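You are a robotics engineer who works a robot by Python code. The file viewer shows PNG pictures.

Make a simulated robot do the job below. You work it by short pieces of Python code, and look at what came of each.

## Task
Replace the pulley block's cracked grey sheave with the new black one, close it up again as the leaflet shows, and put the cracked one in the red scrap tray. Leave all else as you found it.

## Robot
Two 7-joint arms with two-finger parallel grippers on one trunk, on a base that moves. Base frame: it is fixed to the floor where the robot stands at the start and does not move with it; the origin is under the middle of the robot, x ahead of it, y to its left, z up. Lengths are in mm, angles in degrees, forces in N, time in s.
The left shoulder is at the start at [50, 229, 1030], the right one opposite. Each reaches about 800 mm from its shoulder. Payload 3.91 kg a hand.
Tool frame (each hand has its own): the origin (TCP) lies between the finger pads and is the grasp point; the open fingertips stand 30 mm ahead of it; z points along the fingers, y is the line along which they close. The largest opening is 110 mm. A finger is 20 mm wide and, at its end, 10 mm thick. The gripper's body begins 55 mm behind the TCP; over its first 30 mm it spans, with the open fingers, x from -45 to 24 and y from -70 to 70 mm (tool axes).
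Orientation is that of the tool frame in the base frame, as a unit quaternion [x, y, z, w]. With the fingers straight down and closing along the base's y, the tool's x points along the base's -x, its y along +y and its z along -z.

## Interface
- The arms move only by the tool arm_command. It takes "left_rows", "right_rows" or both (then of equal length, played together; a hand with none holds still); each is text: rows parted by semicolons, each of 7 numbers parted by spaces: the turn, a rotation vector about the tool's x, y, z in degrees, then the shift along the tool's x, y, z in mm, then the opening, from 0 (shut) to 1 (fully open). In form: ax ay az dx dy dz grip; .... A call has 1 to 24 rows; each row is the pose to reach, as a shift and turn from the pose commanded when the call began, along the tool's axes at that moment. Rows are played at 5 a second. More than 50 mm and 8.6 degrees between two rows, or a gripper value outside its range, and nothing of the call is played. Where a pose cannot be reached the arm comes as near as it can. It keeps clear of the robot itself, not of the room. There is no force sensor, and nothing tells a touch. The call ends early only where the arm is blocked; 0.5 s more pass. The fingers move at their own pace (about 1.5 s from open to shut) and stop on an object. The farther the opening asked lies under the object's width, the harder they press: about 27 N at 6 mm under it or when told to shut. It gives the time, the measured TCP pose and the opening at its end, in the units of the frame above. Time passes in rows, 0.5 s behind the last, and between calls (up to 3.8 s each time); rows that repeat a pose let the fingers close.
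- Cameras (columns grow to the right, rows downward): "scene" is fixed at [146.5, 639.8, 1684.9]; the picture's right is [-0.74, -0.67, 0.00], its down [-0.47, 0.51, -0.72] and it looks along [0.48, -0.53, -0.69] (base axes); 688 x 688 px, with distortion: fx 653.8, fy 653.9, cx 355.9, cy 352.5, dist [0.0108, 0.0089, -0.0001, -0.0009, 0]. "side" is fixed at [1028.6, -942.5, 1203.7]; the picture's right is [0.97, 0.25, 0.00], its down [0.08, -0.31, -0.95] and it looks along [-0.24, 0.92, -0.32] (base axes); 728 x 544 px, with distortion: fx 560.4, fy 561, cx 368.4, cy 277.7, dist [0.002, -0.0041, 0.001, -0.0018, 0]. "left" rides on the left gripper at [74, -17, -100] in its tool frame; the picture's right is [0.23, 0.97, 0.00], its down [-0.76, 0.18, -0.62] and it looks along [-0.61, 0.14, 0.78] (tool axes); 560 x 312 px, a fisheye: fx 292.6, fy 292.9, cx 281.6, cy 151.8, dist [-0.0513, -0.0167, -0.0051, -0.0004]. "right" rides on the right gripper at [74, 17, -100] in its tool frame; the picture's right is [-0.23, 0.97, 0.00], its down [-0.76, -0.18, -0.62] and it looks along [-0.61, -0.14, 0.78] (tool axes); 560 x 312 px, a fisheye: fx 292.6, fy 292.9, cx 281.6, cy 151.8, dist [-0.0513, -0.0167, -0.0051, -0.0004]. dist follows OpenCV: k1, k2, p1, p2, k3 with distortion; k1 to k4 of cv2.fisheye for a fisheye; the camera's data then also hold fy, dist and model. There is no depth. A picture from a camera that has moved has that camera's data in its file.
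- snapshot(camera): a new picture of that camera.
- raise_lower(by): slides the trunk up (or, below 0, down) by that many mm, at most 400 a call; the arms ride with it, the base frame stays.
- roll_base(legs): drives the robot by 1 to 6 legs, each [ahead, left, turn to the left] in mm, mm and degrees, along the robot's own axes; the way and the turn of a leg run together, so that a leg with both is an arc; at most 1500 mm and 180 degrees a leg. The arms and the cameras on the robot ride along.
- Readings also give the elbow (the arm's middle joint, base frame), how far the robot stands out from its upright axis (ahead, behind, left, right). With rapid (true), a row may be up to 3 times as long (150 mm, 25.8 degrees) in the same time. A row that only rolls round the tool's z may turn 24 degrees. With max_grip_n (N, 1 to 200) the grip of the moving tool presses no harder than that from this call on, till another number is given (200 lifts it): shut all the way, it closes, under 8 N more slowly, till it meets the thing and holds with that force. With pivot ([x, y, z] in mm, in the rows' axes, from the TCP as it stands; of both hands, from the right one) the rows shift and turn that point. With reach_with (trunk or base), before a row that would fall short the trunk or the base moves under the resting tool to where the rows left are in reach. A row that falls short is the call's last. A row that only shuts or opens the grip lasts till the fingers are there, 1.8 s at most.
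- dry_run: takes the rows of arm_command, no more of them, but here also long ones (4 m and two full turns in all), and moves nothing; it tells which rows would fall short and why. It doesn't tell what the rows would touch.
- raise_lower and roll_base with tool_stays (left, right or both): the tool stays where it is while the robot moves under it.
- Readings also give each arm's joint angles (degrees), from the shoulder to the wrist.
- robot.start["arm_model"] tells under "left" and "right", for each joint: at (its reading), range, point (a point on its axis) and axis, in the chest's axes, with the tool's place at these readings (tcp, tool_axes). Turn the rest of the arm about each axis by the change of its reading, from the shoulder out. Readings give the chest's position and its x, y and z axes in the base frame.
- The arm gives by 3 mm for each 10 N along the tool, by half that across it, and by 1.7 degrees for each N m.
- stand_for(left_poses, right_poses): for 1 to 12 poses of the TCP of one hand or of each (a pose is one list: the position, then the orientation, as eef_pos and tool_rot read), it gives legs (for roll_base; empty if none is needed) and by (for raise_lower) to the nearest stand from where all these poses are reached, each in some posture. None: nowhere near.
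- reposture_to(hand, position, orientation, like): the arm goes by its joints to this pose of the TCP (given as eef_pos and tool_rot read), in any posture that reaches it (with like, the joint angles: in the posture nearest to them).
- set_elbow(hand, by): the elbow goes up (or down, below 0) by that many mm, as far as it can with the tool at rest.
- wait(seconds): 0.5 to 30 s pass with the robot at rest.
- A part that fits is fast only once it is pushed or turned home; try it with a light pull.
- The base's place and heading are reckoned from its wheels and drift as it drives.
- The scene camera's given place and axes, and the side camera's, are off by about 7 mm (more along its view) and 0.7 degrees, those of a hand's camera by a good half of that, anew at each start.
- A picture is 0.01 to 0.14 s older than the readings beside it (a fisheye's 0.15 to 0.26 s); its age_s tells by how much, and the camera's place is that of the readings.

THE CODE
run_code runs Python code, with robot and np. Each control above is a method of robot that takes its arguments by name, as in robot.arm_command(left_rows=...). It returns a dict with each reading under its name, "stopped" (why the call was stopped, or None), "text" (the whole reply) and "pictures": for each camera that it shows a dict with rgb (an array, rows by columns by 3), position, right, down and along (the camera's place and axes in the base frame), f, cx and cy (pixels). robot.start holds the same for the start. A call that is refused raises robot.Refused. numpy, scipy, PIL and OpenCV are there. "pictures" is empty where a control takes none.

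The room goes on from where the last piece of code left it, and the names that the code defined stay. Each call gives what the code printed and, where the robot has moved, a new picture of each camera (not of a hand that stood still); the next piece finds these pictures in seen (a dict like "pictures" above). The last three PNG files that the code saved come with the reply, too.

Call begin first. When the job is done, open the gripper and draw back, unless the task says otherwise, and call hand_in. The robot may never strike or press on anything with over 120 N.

Request:
begin()

```text
The code runs in /workdir/runs/start0.
t: 0.0
left_eef_pos: [480.9, 172.8, 1123.3]
left_tool_rot: [0.0, 1.0, 0.0, 0.0]
left_grip_width: 110.1
left_joint angles: [121.8, 28.8, -87.3, 71.3, -67.7, 115.2, -131.7]
left_elbow: [288.0, 360.6, 1176.7]
right_eef_pos: [369.0, -193.9, 1135.2]
right_tool_rot: [0.0, 1.0, -0.001, 0.0]
right_grip_width: 109.8
right_joint angles: [130.1, 42.6, -86.4, 96.6, -54.4, 115.2, -116.8]
right_elbow: [232.7, -426.7, 1187.7]
trunk travel left (down, up): [-250.0, 253.0]
robot x, y, heading: [0.2, 0.3, -0.2]
stands out: [529.0, 295.0, 425.0, 488.0]
chest position: [0.5, 0.7, 1029.3]
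chest axes: [[1.0, 0.0, 0.0], [0.0, 1.0, 0.0], [0.0, 0.0, 1.0]]
at 0 s; pictures: scene, right, left, side
```

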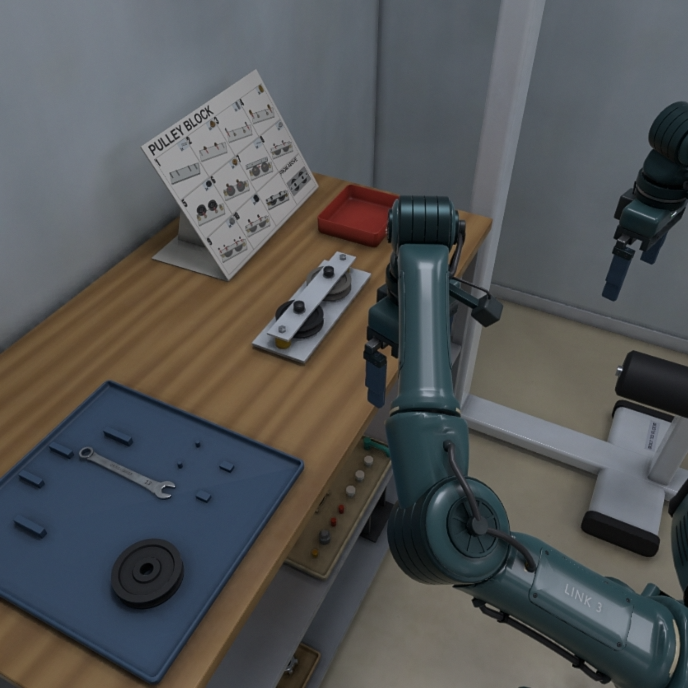

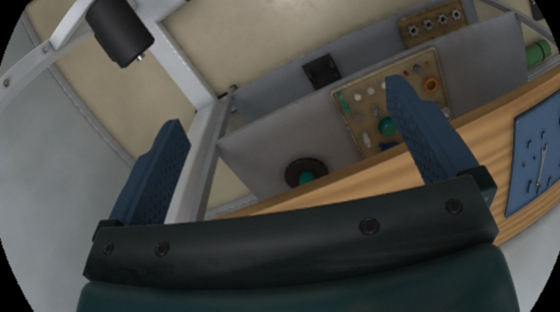

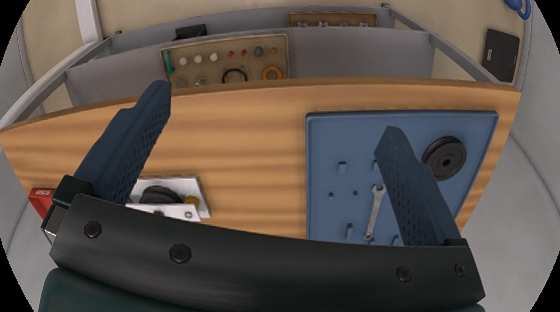

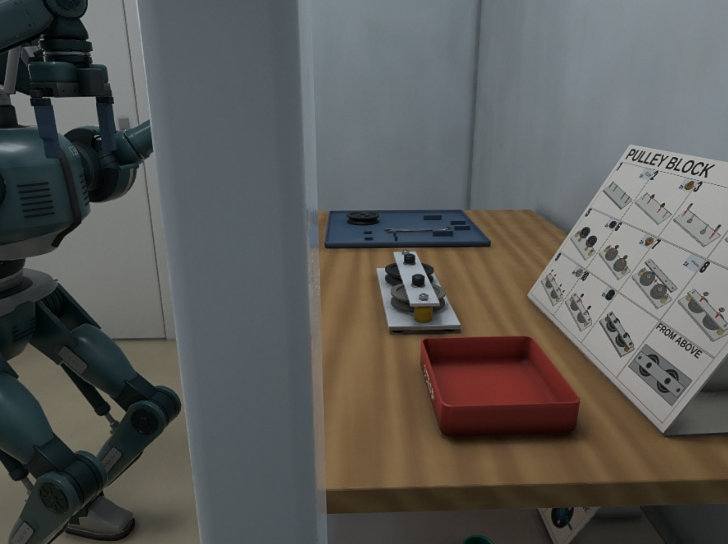

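```python
import numpy as np, cv2
from PIL import Image
print(robot.start.keys())
P=robot.start['pictures']
for k,v in P.items():
    print(k,{a:(b if a!='rgb' else b.shape) for a,b in v.items()})
print(robot.start['arm_model'])
def crop(img,box,s,name):
    im=Image.fromarray(np.asarray(img).astype(np.uint8)).crop(box)
    im=im.resize((int(im.width*s),int(im.height*s)),Image.LANCZOS); im.save(name)
crop(P['scene']['rgb'],(130,55,330,290),5,'a.png')
crop(P['side']['rgb'],(520,130,728,440),4,'b.png')
crop(P['scene']['rgb'],(240,230,390,380),6,'c.png')
```

```text
dict_keys(['stopped', 'text', 't', 'left_eef_pos', 'left_tool_rot', 'left_grip_width', 'left_joint angles', 'left_elbow', 'right_eef_pos', 'right_tool_rot', 'right_grip_width', 'right_joint angles', 'right_elbow', 'trunk travel left (down, up)', 'robot x, y, heading', 'stands out', 'chest position', 'chest axes', 'pictures', 'arm_model'])
scene {'position': array([ 146.5,  639.8, 1684.9]), 'right': array([-0.7421, -0.6703,  0.    ]), 'down': array([-0.4651,  0.5149, -0.7201]), 'along': array([ 0.4827, -0.5343, -0.6939]), 'f': 653.8, 'cx': 355.9, 'cy': 352.5, 'fy': 653.9, 'dist': array([ 0.0108,  0.0089, -0.0001, -0.0009,  0.    ]), 'model': 'radial', 'age_s': 0.12, 'rgb': (688, 688, 3)}
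right {'position': array([ 295.4, -177.3, 1234.6]), 'right': array([0.2256, 0.9743, 0.0012]), 'down': array([ 0.7616, -0.1771,  0.6232]), 'along': array([ 0.6075, -0.1397, -0.782 ]), 'f': 292.6, 'cx': 281.6, 'cy': 151.8, 'fy': 292.9, 'dist': array([-0.0513, -0.0167, -0.0051, -0.0004]), 'model': 'fisheye', 'age_s': 0.25, 'rgb': (312, 560, 3)}
left {'position': array([ 407.4,  154.8, 1221.4]), 'right': array([-2.270e-01,  9.738e-01, -5.000e-04]), 'down': array([0.7619, 0.1779, 0.6228]), 'along': array([ 0.6066,  0.141 , -0.7824]), 'f': 292.6, 'cx': 281.6, 'cy': 151.8, 'fy': 292.9, 'dist': array([-0.0513, -0.0167, -0.0051, -0.0004]), 'model': 'fisheye', 'age_s': 0.203, 'rgb': (312, 560, 3)}
side {'position': array([1028.6, -942.5, 1203.7]), 'right': array([0.9679, 0.2512, 0.    ]), 'down': array([ 0.0807, -0.3111, -0.9469]), 'along': array([-0.2379,  0.9166, -0.3214]), 'f': 560.4, 'cx': 368.4, 'cy': 277.7, 'fy': 561.0, 'dist': array([ 0.002 , -0.0041,  0.001 , -0.0018,  0.    ]), 'model': 'radial', 'age_s': 0.12, 'rgb': (544, 728, 3)}
{'left': {'at': [121.76, 28.76, -87.3, 71.3, -67.72, 115.16, -131.72], 'range': [[-66.0, 170.0], [-23.0, 147.0], [-147.0, 147.0], [2.0, 144.0], [-164.0, 164.0], [-115.0, 115.0], [-172.0, 172.0]], 'point': [[50.0, 164.6, 0.0], [50.0, 229.0, 0.0], [119.3, 273.7, 42.9], [288.8, 360.6, 148.9], [358.3, 310.5, 196.6], [481.2, 172.8, 283.4], [481.2, 172.8, 228.4]], 'axis': [[0.0, -1.0, 0.0], [-0.5263, 0.0, 0.8503], [-0.7454, -0.4811, -0.4614], [0.545, -0.0412, -0.8374], [-0.6026, 0.6752, -0.4254], [0.7461, 0.6659, 0.0001], [-0.0002, 0.0001, 1.0]], 'slides': [False, False, False, False, False, False, False], 'tcp': [481.2, 172.8, 93.4], 'tool_axes': [[-1.0, -0.0004, -0.0002], [-0.0004, 1.0, -0.0001], [0.0002, -0.0001, -1.0]]}, 'right': {'at': [130.11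, 42.61, -86.39, 96.6, -54.42, 115.16, -116.83], 'range': [[-66.0, 170.0], [-23.0, 147.0], [-147.0, 147.0], [2.0, 144.0], [-164.0, 164.0], [-115.0, 115.0], [-172.0, 172.0]], 'point': [[50.0, -164.6, 0.0], [50.0, -229.0, 0.0], [102.3, -292.0, 44.1], [234.0, -424.2, 156.7], [285.5, -358.4, 208.1], [368.8, -193.7, 294.9], [368.8, -193.7, 239.9]], 'axis': [[0.0, -1.0, 0.0], [0.6443, 0.0, -0.7648], [0.5629, -0.677, 0.4742], [-0.6756, -0.0464, 0.7358], [0.4083, 0.8075, 0.4258], [-0.8924, 0.4513, -0.0001], [0.0005, 0.0006, -1.0]], 'slides': [False, False, False, False, False, False, False], 'tcp': [368.9, -193.6, 104.9], 'tool_axes': [[-1.0, 0.0, -0.0005], [0.0, 1.0, 0.0006], [0.0005, 0.0006, -1.0]]}}
at 0 s; pictures: a.png, b.png, c.png
```

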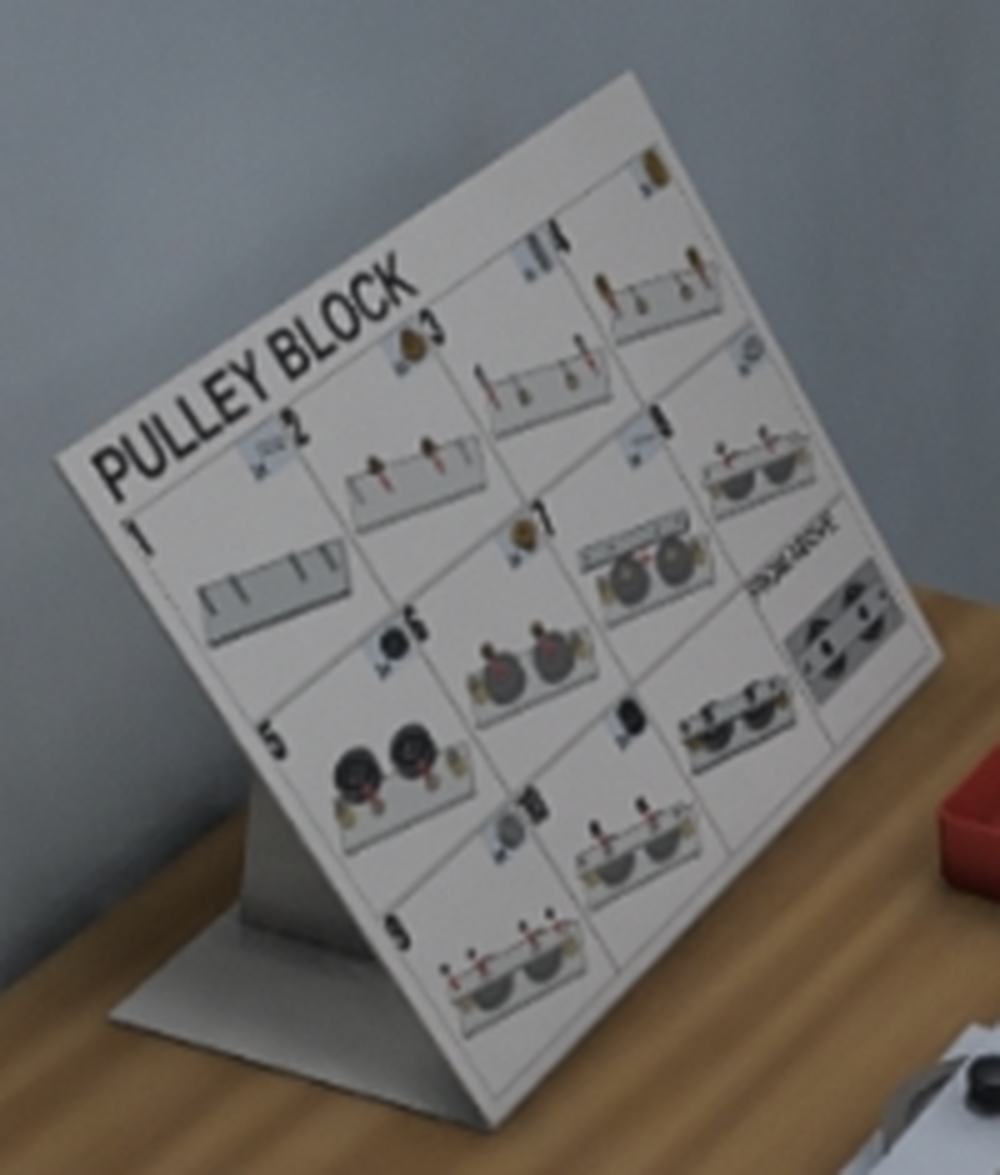

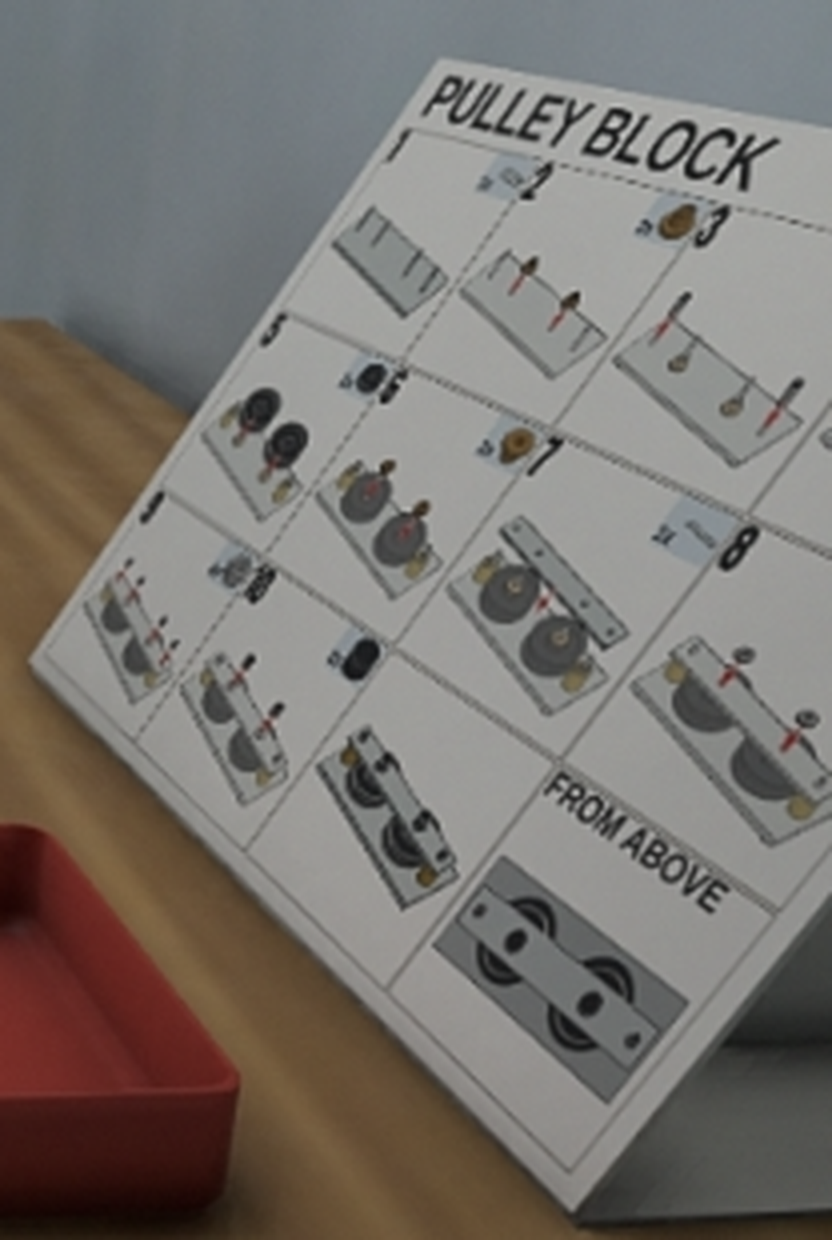

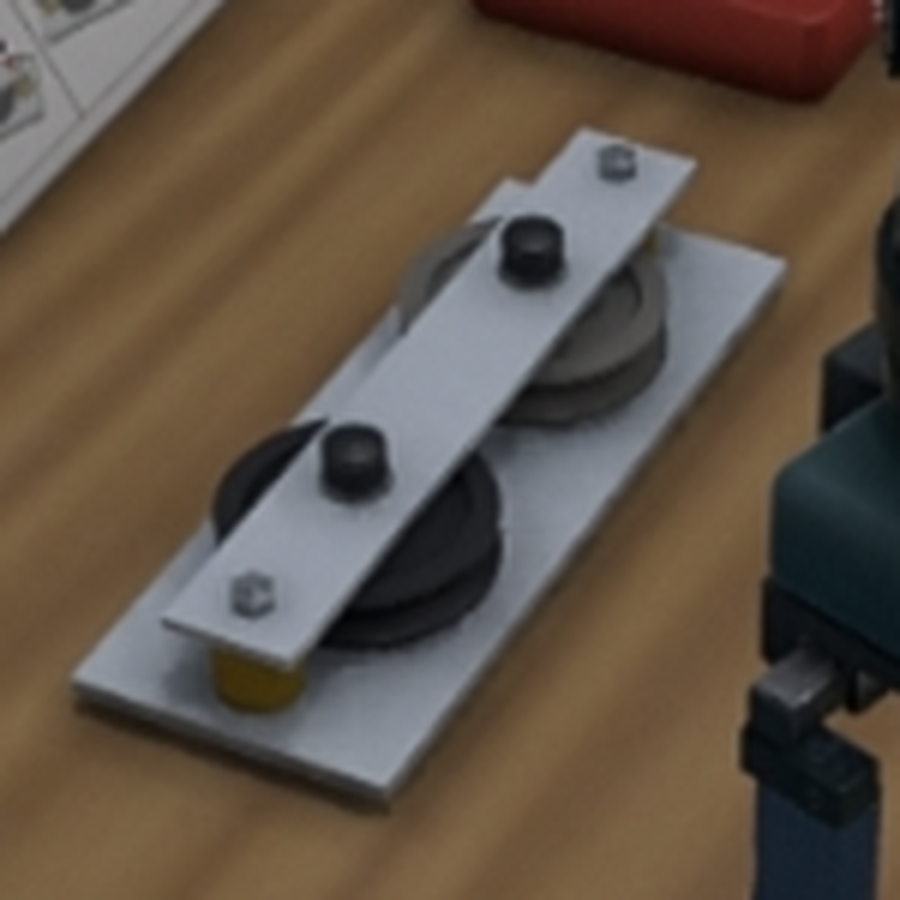

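```python
from scipy.spatial.transform import Rotation as Rot
from scipy.optimize import least_squares
np.set_printoptions(precision=2,suppress=True,linewidth=160)
def camR(c): 
    M=np.array([c['right'],c['down'],c['along']],float).T
    u,s,vt=np.linalg.svd(M); return u@vt
def Kof(c): return np.array([[c['f'],0,c['cx']],[0,c['fy'],c['cy']],[0,0,1.]])
def ray(c,uv):
    p=np.array(uv,float).reshape(-1,1,2)
    if c['model']=='fisheye': n=cv2.fisheye.undistortPoints(p,Kof(c),np.array(c['dist'],float).reshape(4,1))
    else: n=cv2.undistortPoints(p,Kof(c),np.array(c['dist'],float))
    n=n.reshape(-1,2); d=np.c_[n,np.ones(len(n))]@camR(c).T
    d/=np.linalg.norm(d,axis=1)[:,None]
    return d[0] if np.ndim(uv)==1 else d
def proj(c,X):
    X0=np.array(X,float); Xc=(X0.reshape(-1,3)-c['position'])@camR(c)
    if c['model']=='fisheye':
        r=np.hypot(Xc[:,0],Xc[:,1]); th=np.arctan2(r,Xc[:,2]); k=c['dist']
        td=th*(1+k[0]*th**2+k[1]*th**4+k[2]*th**6+k[3]*th**8)
        s=td/np.maximum(r,1e-9)
        uv=np.c_[c['f']*Xc[:,0]*s+c['cx'],c['fy']*Xc[:,1]*s+c['cy']]
    else:
        uv=cv2.projectPoints(Xc.reshape(-1,1,3),np.zeros(3),np.zeros(3),Kof(c),np.array(c['dist'],float))[0].reshape(-1,2)
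    return uv[0] if X0.ndim==1 else uv
def onz(c,uv,z):
    d=ray(c,uv); p=np.array(c['position'],float)
    if d.ndim==1: return p+d*(z-p[2])/d[2]
    return p+d*((z-p[2])/d[:,2])[:,None]
def tri(obs):
    A=np.zeros((3,3));b=np.zeros(3)
    for c,uv in obs:
        d=ray(c,uv);M=np.eye(3)-np.outer(d,d);A+=M;b+=M@c['position']
    X=np.linalg.solve(A,b)
    return X,[np.round(proj(c,X)-uv,1) for c,uv in obs]
S,D=P['scene'],P['side']
crop(P['side']['rgb'],(360,235,480,345),8,'a.png')
crop(P['scene']['rgb'],(0,370,320,688),3,'b.png')
print('nut near tray',tri([(S,(342.8,257)),(D,(423.5,296))]))
print('cap R',tri([(S,(328.7,269.5)),(D,(418,277))]))
print('cap L',tri([(S,(299,304.5)),(D,(409,256))]))
print('plate corner',tri([(S,(371,273.5)),(D,(388,327))]))
print('new sheave',tri([(S,(147,568)),(D,(363,214))]))
print('leaf top l',tri([(S,(141,147)),(D,(629,145))]))
print('leaf bot l',tri([(S,(229,280)),(D,(528,295))]))
print('leaf bot r',tri([(S,(318,186)),(D,(664,433))]))
```

```text
nut near tray (array([ 905.29, -153.79,  902.07]), [array([-2.2, -1.6]), array([-3.1,  1.7])])
cap R (array([887.1 , -94.63, 911.86]), [array([-1.9, -1.4]), array([-2.5,  1.4])])
cap L (array([851.84,  20.03, 912.13]), [array([-1.6, -1.1]), array([-1.7,  1. ])])
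plate corner (array([ 859.24, -189.99,  862.17]), [array([-2. , -1.1]), array([-2.8,  1.2])])
new sheave (array([637.39, 507.93, 877.26]), [array([0.3, 0.2]), array([ 0.1, -0.1])])
leaf top l (array([1204.85,   61.48, 1116.04]), [array([0., 0.]), array([ 0., -0.])])
leaf bot l (array([1065.73,   16.9 ,  857.31]), [array([-1.3, -1.3]), array([-1.7,  1.3])])
leaf bot r (array([1198.3 , -378.62,  857.7 ]), [array([-1.5, -1.8]), array([-4.6,  3.1])])
at 0 s; pictures: a.png, b.png
```

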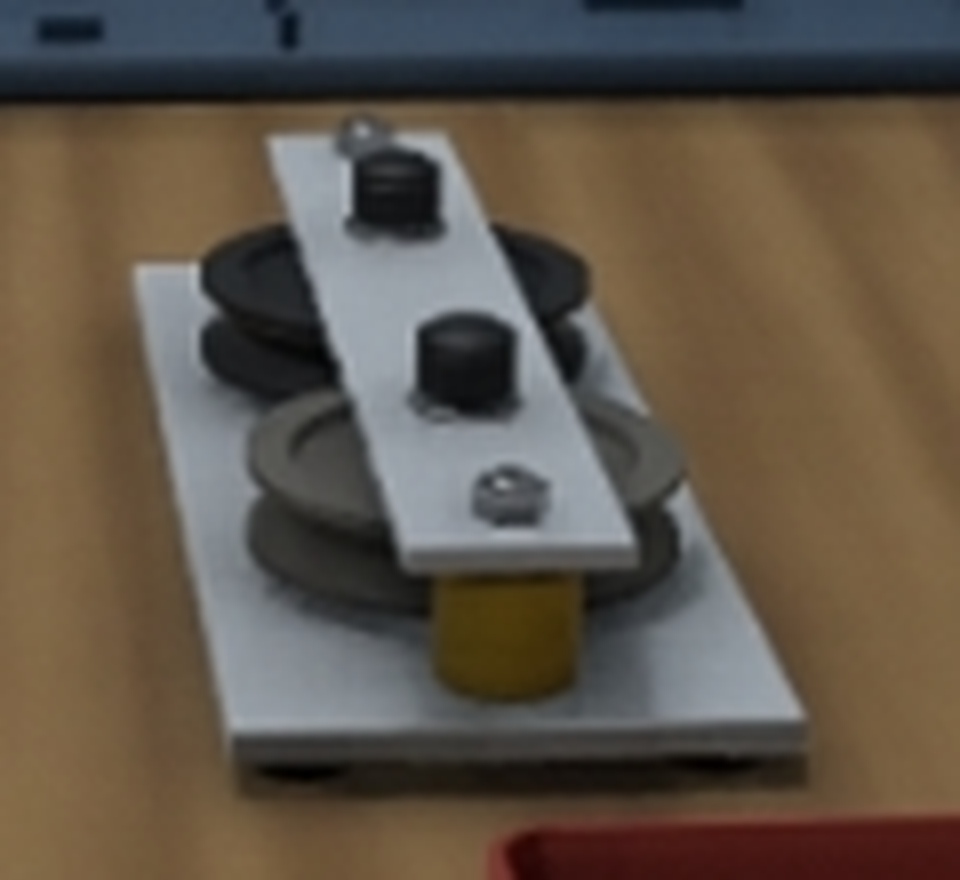

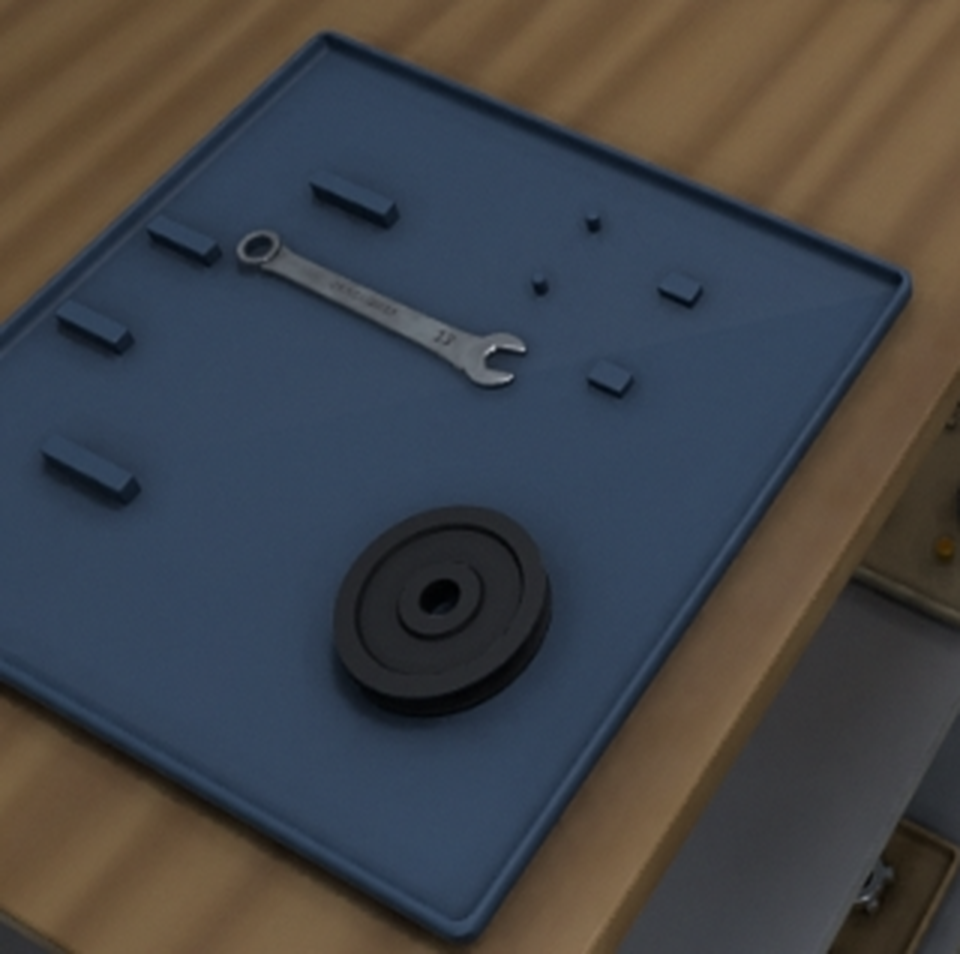

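```python
for n,uv in dict(edge1=(493,219),edge2=(205,686),edge3=(300,533),back=(320,175),tray1=(108,381),tray2=(304,463),tray3=(155,684),
   red1=(319,226),red2=(375,246),span_ring=(86,453),span_open=(166,490),peg1=(197,444),peg2=(180,465),pad1=(227,466),pad2=(204,496),bar1=(118,437),bar2=(61,450),bar3=(32,479),bar4=(30,525)).items():
    print(n,onz(S,uv,857))
for n,uv in dict(post=(465,410),beam=(600,455),foot1=(585,530),foot2=(655,555),foot3=(615,405)).items():
    print(n,onz(S,uv,40))
L=P['left']
for n,uv in dict(e1=(10,128),e2=(280,82),e3=(519,90)).items(): print(n,onz(L,uv,855))
print(robot.stand_for(right_poses=[[870,-40,900,0,1,0,0],[905,-153,900,0,1,0,0],[835,80,900,0,1,0,0]]))
```

```text
edge1 [ 785.26 -540.68  857.  ]
edge2 [472.21 546.76 857.  ]
edge3 [534.05 328.89 857.  ]
back [1224.85 -418.27  857.  ]
tray1 [994.79 344.7  857.  ]
tray2 [616.52 239.6  857.  ]
tray3 [518.31 585.   857.  ]
red1 [1063.63 -249.96  857.  ]
red2 [ 917.1  -275.88  857.  ]
span_ring [884.29 454.81 857.  ]
span_open [734.46 412.45 857.  ]
peg1 [769.38 327.48 857.  ]
peg2 [756.16 370.53 857.  ]
pad1 [700.78 323.2  857.  ]
pad2 [683.92 381.14 857.  ]
bar1 [874.72 403.31 857.  ]
bar2 [918.65 477.79 857.  ]
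bar3 [901.13 535.62 857.  ]
bar4 [829.55 577.03 857.  ]
post [ 837.2  -665.63   40.  ]
beam [ 417.86 -795.33   40.  ]
foot1 [ 325.88 -524.73   40.  ]
foot2 [ 147.41 -583.26   40.  ]
foot3 [  478.2 -1020.     40. ]
e1 [ 770.34 -444.55  855.  ]
e2 [573.01 190.96 855.  ]
e3 [446.29 620.52 855.  ]
{'stopped': None, 'text': 'legs: [[300.0, 75.0, 0.0], [0.0, 0.0, 15.0]]\nby: 0.0', 'legs': [[300.0, 75.0, 0.0], [0.0, 0.0, 15.0]], 'by': 0.0, 'pictures': {}}
at 0 s; pictures: scene, side
```

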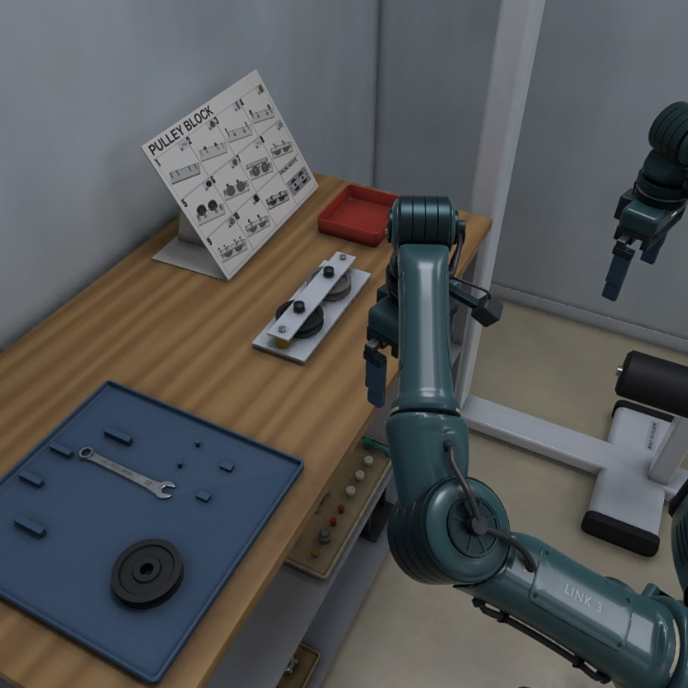

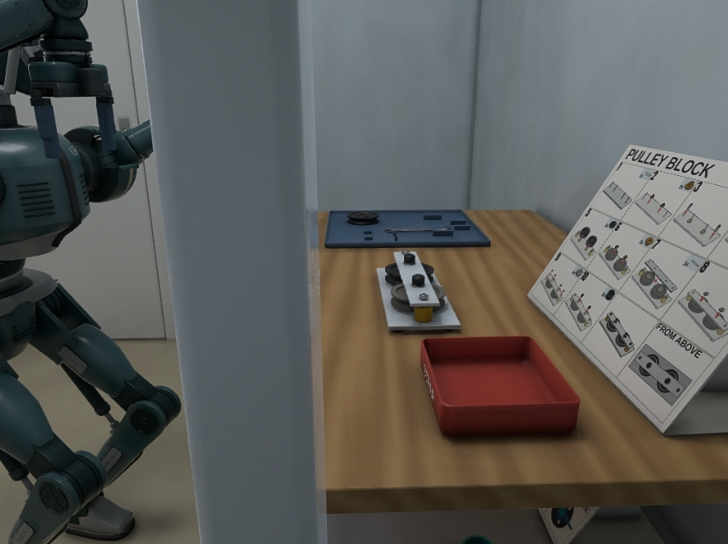

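```python
import time
ST={'r':robot.start}
CMD={}
def upd(r):
    if 'left_eef_pos' in r: ST['r']=r
    return r
def meas(h):
    r=ST['r']; return np.array(r[h+'_eef_pos'],float),Rot.from_quat(r[h+'_tool_rot'])
def sync(h=None):
    for k in ([h] if h else ['left','right']):
        p,R=meas(k); g=CMD[k][2] if k in CMD else 1.0
        CMD[k]=[p,R,g]
sync()
def show(r=None):
    r=r or ST['r']
    print('t',r['t'],'stopped',r['stopped'],'base',r['robot x, y, heading'],'chest',r['chest position'],'out',r['stands out'])
    for h in ['left','right']:
        print(' ',h,r[h+'_eef_pos'],r[h+'_tool_rot'],'w',r[h+'_grip_width'],'q',r[h+'_joint angles'],'elb',r[h+'_elbow'])
r=upd(robot.raise_lower(by=100)); show()
a=np.radians(16.5); U=np.array([np.cos(a),np.sin(a),0]); V=np.array([-np.sin(a),np.cos(a),0]); Z=np.array([0,0,1.])
r=upd(robot.roll_base(legs=[[0,0,16.5],[170,-200,0]])); show(); print(r['text'])
```

```text
t 1.8 stopped None base [0.2, 0.3, -0.2] chest [-0.3, 1.0, 1127.0] out [529.0, 295.0, 424.0, 487.0]
  left [481.2, 171.8, 1222.7] [0.0, 1.0, 0.0, 0.0] w 110.1 q [121.9, 28.6, -87.2, 70.9, -67.7, 115.4, -131.8] elb [288.5, 363.1, 1279.9]
  right [368.7, -192.8, 1235.3] [0.0, 1.0, -0.001, 0.0] w 109.8 q [130.3, 42.4, -86.4, 96.1, -54.3, 115.4, -117.0] elb [233.9, -424.6, 1285.2]
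t 5.5 stopped None base [223.1, -151.7, 16.3] chest [223.0, -147.8, 1127.7] out [529.0, 295.0, 423.0, 487.0]
  left [634.4, 151.1, 1223.7] [-0.142, 0.99, 0.0, 0.001] w 110.1 q [121.9, 28.5, -87.1, 70.9, -67.7, 115.5, -131.8] elb [399.4, 277.7, 1276.8]
  right [631.8, -230.7, 1235.1] [-0.142, 0.99, 0.0, 0.001] w 109.8 q [130.4, 42.4, -86.4, 96.1, -54.3, 115.5, -117.0] elb [565.5, -487.3, 1284.2]
t: 5.5
left_eef_pos: [634.4, 151.1, 1223.7]
left_tool_rot: [-0.142, 0.99, 0.0, 0.001]
left_grip_width: 110.1
left_joint angles: [121.9, 28.5, -87.1, 70.9, -67.7, 115.5, -131.8]
left_elbow: [399.4, 277.7, 1276.8]
right_eef_pos: [631.8, -230.7, 1235.1]
right_tool_rot: [-0.142, 0.99, 0.0, 0.001]
right_grip_width: 109.8
right_joint angles: [130.4, 42.4, -86.4, 96.1, -54.3, 115.5, -117.0]
right_elbow: [565.5, -487.3, 1284.2]
trunk travel left (down, up): [-347.0, 156.0]
robot x, y, heading: [223.1, -151.7, 16.3]
stands out: [529.0, 295.0, 423.0, 487.0]
chest position: [223.0, -147.8, 1127.7]
chest axes: [[0.9596, 0.2814, -0.0001], [-0.2814, 0.9596, 0.0002], [0.0001, -0.0002, 1.0]]
at 5 s; pictures: scene, right, left, side
```

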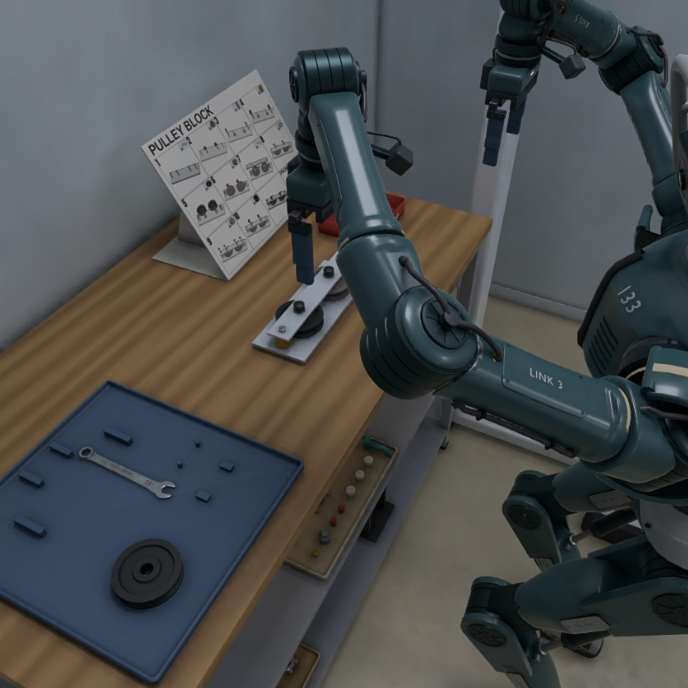

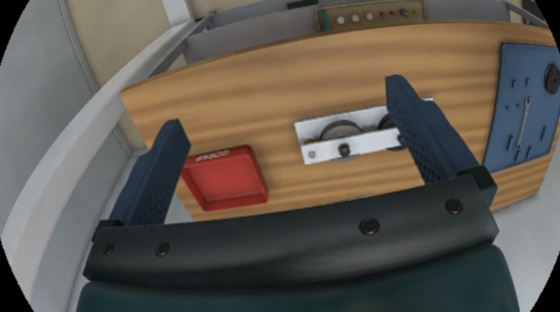

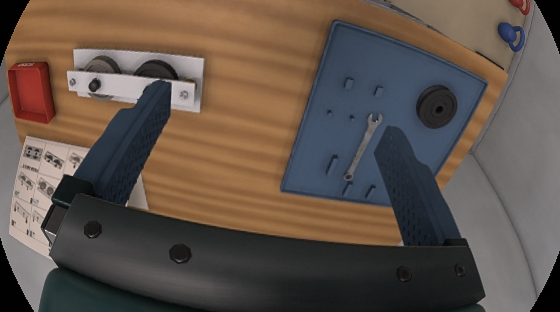

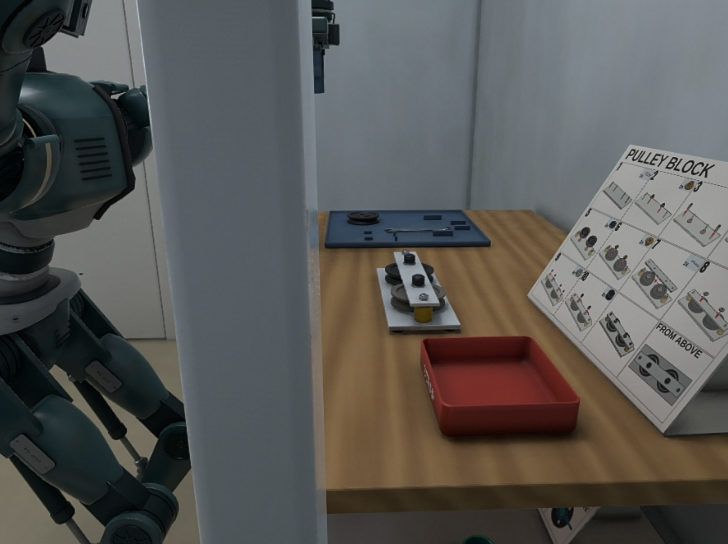

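```python
def uvz(X): X=np.array(X,float); return np.array([X@U,X@V,X[2]]) if X.ndim==1 else np.c_[X@U,X@V,X[:,2]]
def W(u,v,z): return u*U+v*V+z*Z
S1,D1=seen['scene'],seen['side']
print('base',uvz([223,-151.7,0]))
print(tri([(S1,(520,512)),(D1,(135,535))]))
for z in (450,500,550,600):
    print(z,uvz(onz(S1,(463,622),z)),uvz(onz(S1,(502,508),z)))
print('edge',uvz(onz(S,(493,219),857)),uvz(onz(S,(205,686),857)))
R1=seen['right'];L1=seen['left']
print('shelf tray corner',[uvz(tri([(S,(326,578)),(P['left'],(287,35))])[0])])
print('nutR',uvz(tri([(R1,(312,154.5)),(L1,(73,81.5))])[0]))
print('capR',uvz(tri([(R1,(344.5,151)),(L1,(94,86))])[0]))
```

```text
base [ 170.73 -208.79    0.  ]
(array([ 403.84, -223.18,  401.22]), [array([7.6, 0.3]), array([ 9.5, -0.8])])
450 [372.31  -5.3  450.  ] [ 376.96 -280.76  450.  ]
500 [370.28  18.07 500.  ] [ 374.74 -246.23  500.  ]
550 [368.25  41.43 550.  ] [ 372.52 -211.71  550.  ]
600 [366.22  64.8  600.  ] [ 370.3  -177.19  600.  ]
edge [ 599.36 -741.44  857.  ] [608.05 390.13 857.  ]
shelf tray corner [array([645.16,  34.21, 462.45])]
nutR [ 825.74 -409.34  899.76]
capR [ 825.54 -346.63  907.54]
at 5 s; pictures: none, as the robot has not moved
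```

```python
r=upd(robot.roll_base(legs=[[155,0,0]])); show(); sync()
RB=Rot.from_rotvec([0,0,a])
RDOWN=Rot.from_quat([0,1,0,0])
def ori(yaw=0,pitch=0,roll=0):
    # yaw about world z (deg, CCW), pitch>0: fingers lean toward hand-forward (away from the camera side), roll about hand-forward
    return RB*Rot.from_euler('z',yaw,degrees=True)*Rot.from_euler('y',-pitch,degrees=True)*Rot.from_euler('x',roll,degrees=True)*RDOWN
def rowstr(p0,R0,poses):
    out=[]
    for p,R,g in poses:
        rv=(R0.inv()*R).as_rotvec(degrees=True); d=R0.inv().apply(np.array(p)-p0)
        out.append(' '.join('%.3f'%x for x in [*rv,*d])+' %.4f'%g)
    return '; '.join(out)
def interp(A,B,step=40,astep=8,n=None):
    p0,R0,g0=A;p1,R1,g1=B
    rv=(R0.inv()*R1).as_rotvec()
    if n is None: n=max(1,int(np.ceil(np.linalg.norm(p1-p0)/step-1e-6)),int(np.ceil(np.degrees(np.linalg.norm(rv))/astep-1e-6)))
    return [[p0+(p1-p0)*i/n,R0*Rot.from_rotvec(rv*i/n),g1] for i in range(1,n+1)]
LOG=[]
def play(h,poses,chunk=24,**kw):
    r=None
    i=0
    while i<len(poses):
        p0,R0,_=CMD[h]
        part=poses[i:i+chunk]
        # keep total turn in a call under 170 deg
        k=len(part)
        for j,(p,R,g) in enumerate(part):
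            if np.degrees((R0.inv()*R).magnitude())>172: k=j;break
        part=part[:k]; i+=k
        r=upd(robot.arm_command(**{h+'_rows':rowstr(p0,R0,part)},**kw))
        CMD[h]=[np.array(part[-1][0],float),part[-1][1],part[-1][2]]
        pm,Rm=meas(h)
        e=np.linalg.norm(pm-CMD[h][0]); ea=np.degrees((Rm.inv()*CMD[h][1]).magnitude())
        if r['stopped'] or e>6 or ea>4:
            print('!!',h,'stopped:',r['stopped'],'err',round(e,1),round(ea,1)); print(r['text'][:500])
            if r['stopped']: sync(h)
            raise RuntimeError('move fell short')
    return r
def go(h,uvz_=None,R=None,g=None,step=40,astep=8,hold=0,**kw):
    A=CMD[h]; B=[A[0] if uvz_ is None else W(*uvz_),A[1] if R is None else R,A[2] if g is None else g]
    return play(h,interp(A,B,step,astep)+[B]*hold,**kw)
def dry(h,lst):
    p0,R0,g=CMD[h]
    r=robot.dry_run(**{h+'_rows':rowstr(p0,R0,[[W(*p),R,g] for p,R in lst])}); print(r['text'])
def st(h):
    p,R=meas(h); c=CMD[h]
    print(h,'t',ST['r']['t'],'uvz',uvz(p),'err',uvz(p-c[0]),'rerr',(RB.inv()*R*c[1].inv()*RB).as_rotvec(degrees=True),'w',ST['r'][h+'_grip_width'],'q',ST['r'][h+'_joint angles'])
st('left');st('right')
dry('right',[((830,-290,1080),ori(0,0)),((850,-450,1080),ori(0,30))])
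dry('left',[((850,-100,1080),ori(0,0))])
```

```text
t 7.1 stopped None base [370.7, -105.7, 16.6] chest [370.9, -103.2, 1126.7] out [530.0, 295.0, 424.0, 487.0]
  left [783.2, 196.3, 1223.1] [-0.143, 0.99, 0.0, 0.001] w 110.1 q [121.9, 28.5, -87.1, 70.9, -67.7, 115.5, -131.8] elb [543.0, 318.3, 1276.7]
  right [779.7, -186.0, 1235.3] [-0.143, 0.99, 0.0, 0.0] w 109.8 q [130.4, 42.4, -86.4, 96.1, -54.3, 115.5, -117.0] elb [715.7, -448.9, 1283.1]
left t 7.1 uvz [ 806.7   -34.22 1223.1 ] err [0. 0. 0.] rerr [-0. -0.  0.] w 110.1 q [121.9, 28.5, -87.1, 70.9, -67.7, 115.5, -131.8]
right t 7.1 uvz [ 694.76 -399.79 1235.3 ] err [0. 0. 0.] rerr [ 0.  0. -0.] w 109.8 q [130.4, 42.4, -86.4, 96.1, -54.3, 115.5, -117.0]
every row is in reach
every row is in reach
at 7 s; pictures: scene, right, left, side
```

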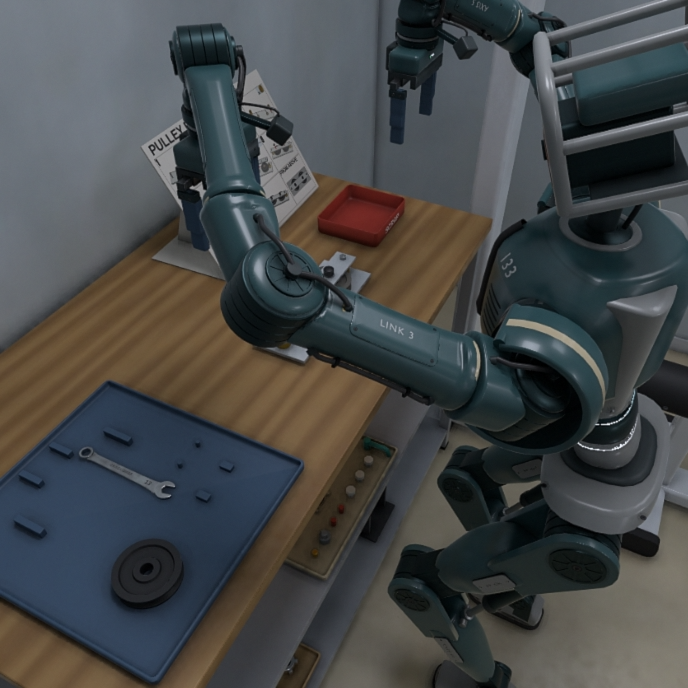

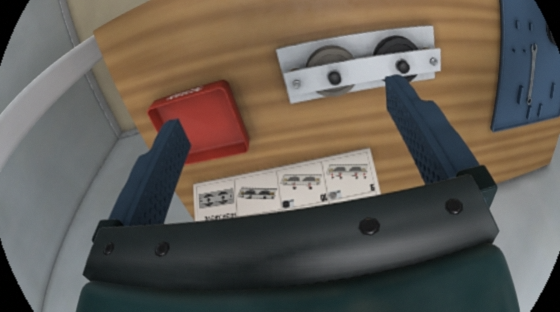

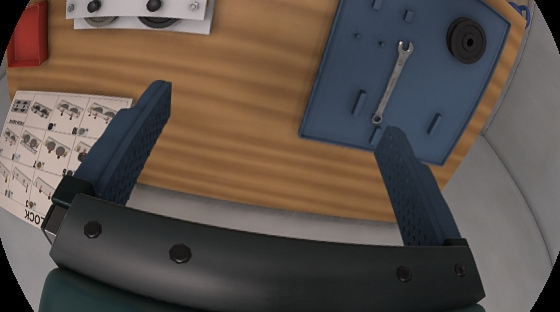

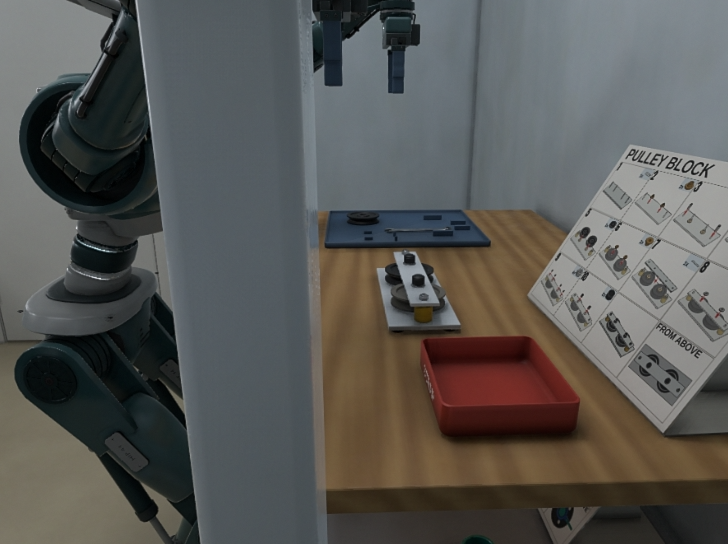

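```python
def snap(cam):
    r=robot.snapshot(camera=cam); return r['pictures'][cam]
def plane_view(c,O,ex,ey,w,h,s,interp_=cv2.INTER_CUBIC):
    # image of the plane: origin O top-left, ex right, ey down (mm), s px/mm
    xs,ys=np.meshgrid((np.arange(int(w*s))+.5)/s,(np.arange(int(h*s))+.5)/s)
    X=O+xs[...,None]*ex+ys[...,None]*ey
    uv=proj(c,X.reshape(-1,3)).reshape(*xs.shape,2).astype(np.float32)
    return cv2.remap(np.ascontiguousarray(c['rgb']).astype(np.uint8),uv[...,0],uv[...,1],interp_)
def save(img,name): Image.fromarray(np.asarray(img).astype(np.uint8)).save(name)
go('right',(850,-470,1130),ori(0,25))
go('right',(1010,-470,1050),ori(0,35),hold=2)
st('right')
c=snap('right')
LO=W(1172,-283,1116); lex=W(14,-416,0); lex/=np.linalg.norm(lex); ley=W(1027-1172,-4,857-1116); ley/=np.linalg.norm(ley)
save(plane_view(c,LO-10*lex-10*ley,lex,ley,440,320,2.8),'a.png')
```

```text
right t 10.7 uvz [1010.96 -471.34 1052.2 ] err [ 0.96 -1.34  2.2 ] rerr [ 0.09  0.31 -0.21] w 109.8 q [104.8, 35.6, -101.3, 65.6, -96.2, 62.7, -146.7]
at 11 s; pictures: scene, right, side, a.png
```

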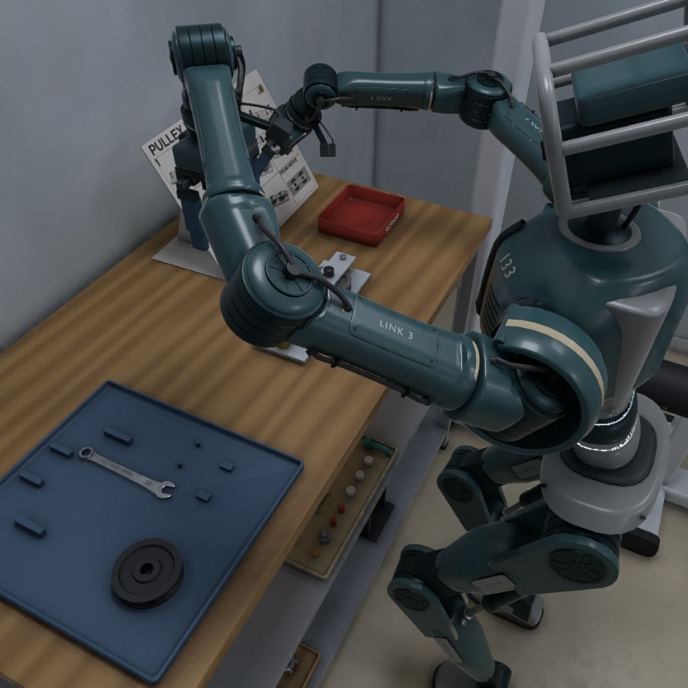

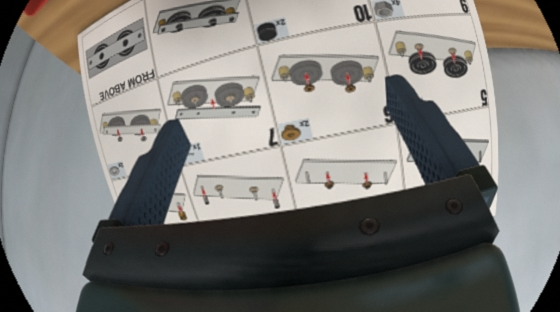

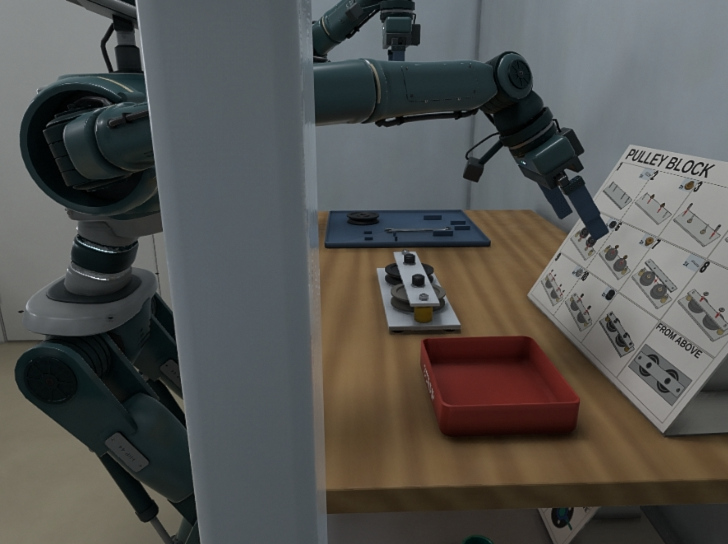

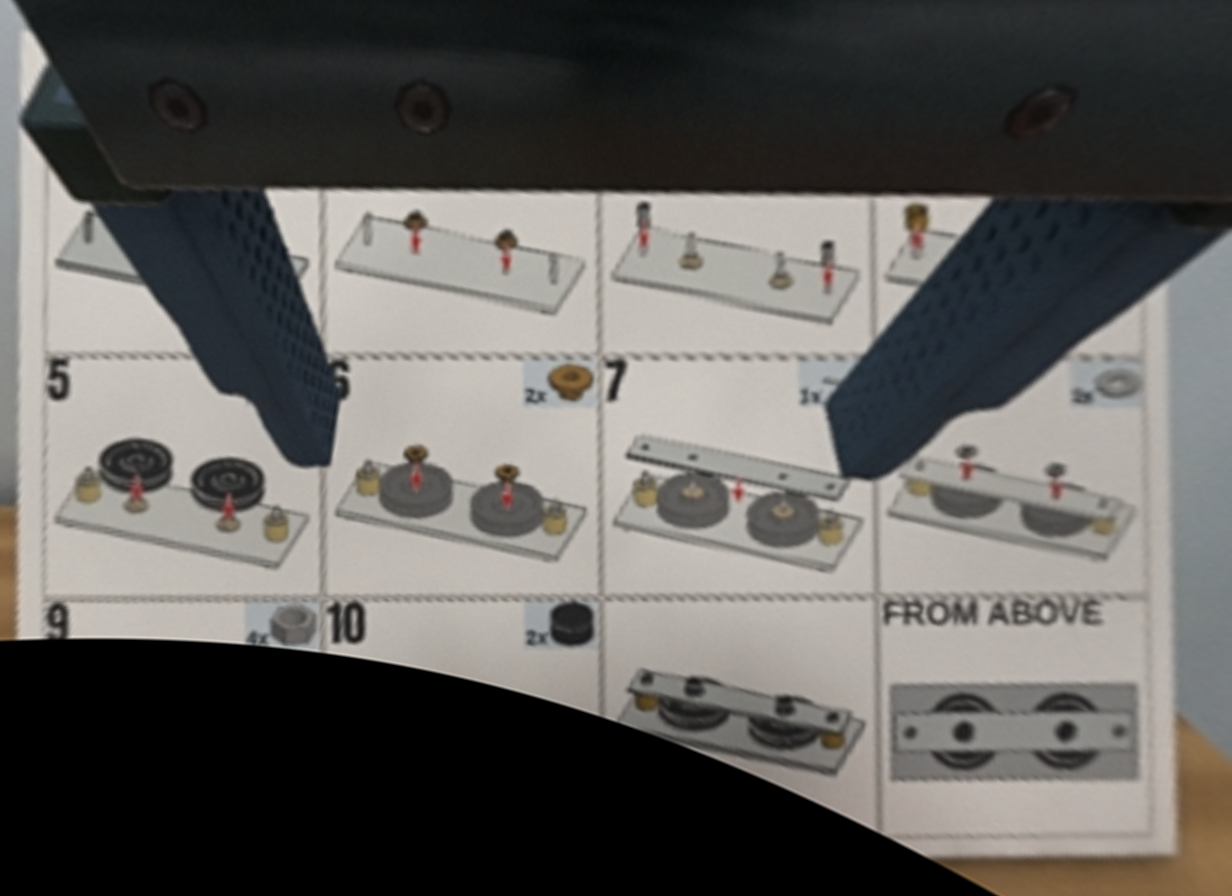

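```python
go('right',(990,-420,985),ori(0,28),hold=2)
c=snap('right')
save(plane_view(c,LO-10*lex+100*ley,lex,ley,330,210,3.6),'a.png')
go('right',(1020,-470,1090),ori(0,45),hold=2)
c=snap('right')
save(plane_view(c,LO-10*lex-10*ley,lex,ley,440,220,2.8),'b.png')
st('right')
```

```text
right t 13.2 uvz [1019.74 -469.87 1090.  ] err [-0.26  0.13  0.  ] rerr [-0.15  0.08  0.12] w 109.8 q [107.5, 38.1, -101.8, 71.1, -103.3, 56.5, -140.9]
at 13 s; pictures: scene, right, side, a.png, b.png
```

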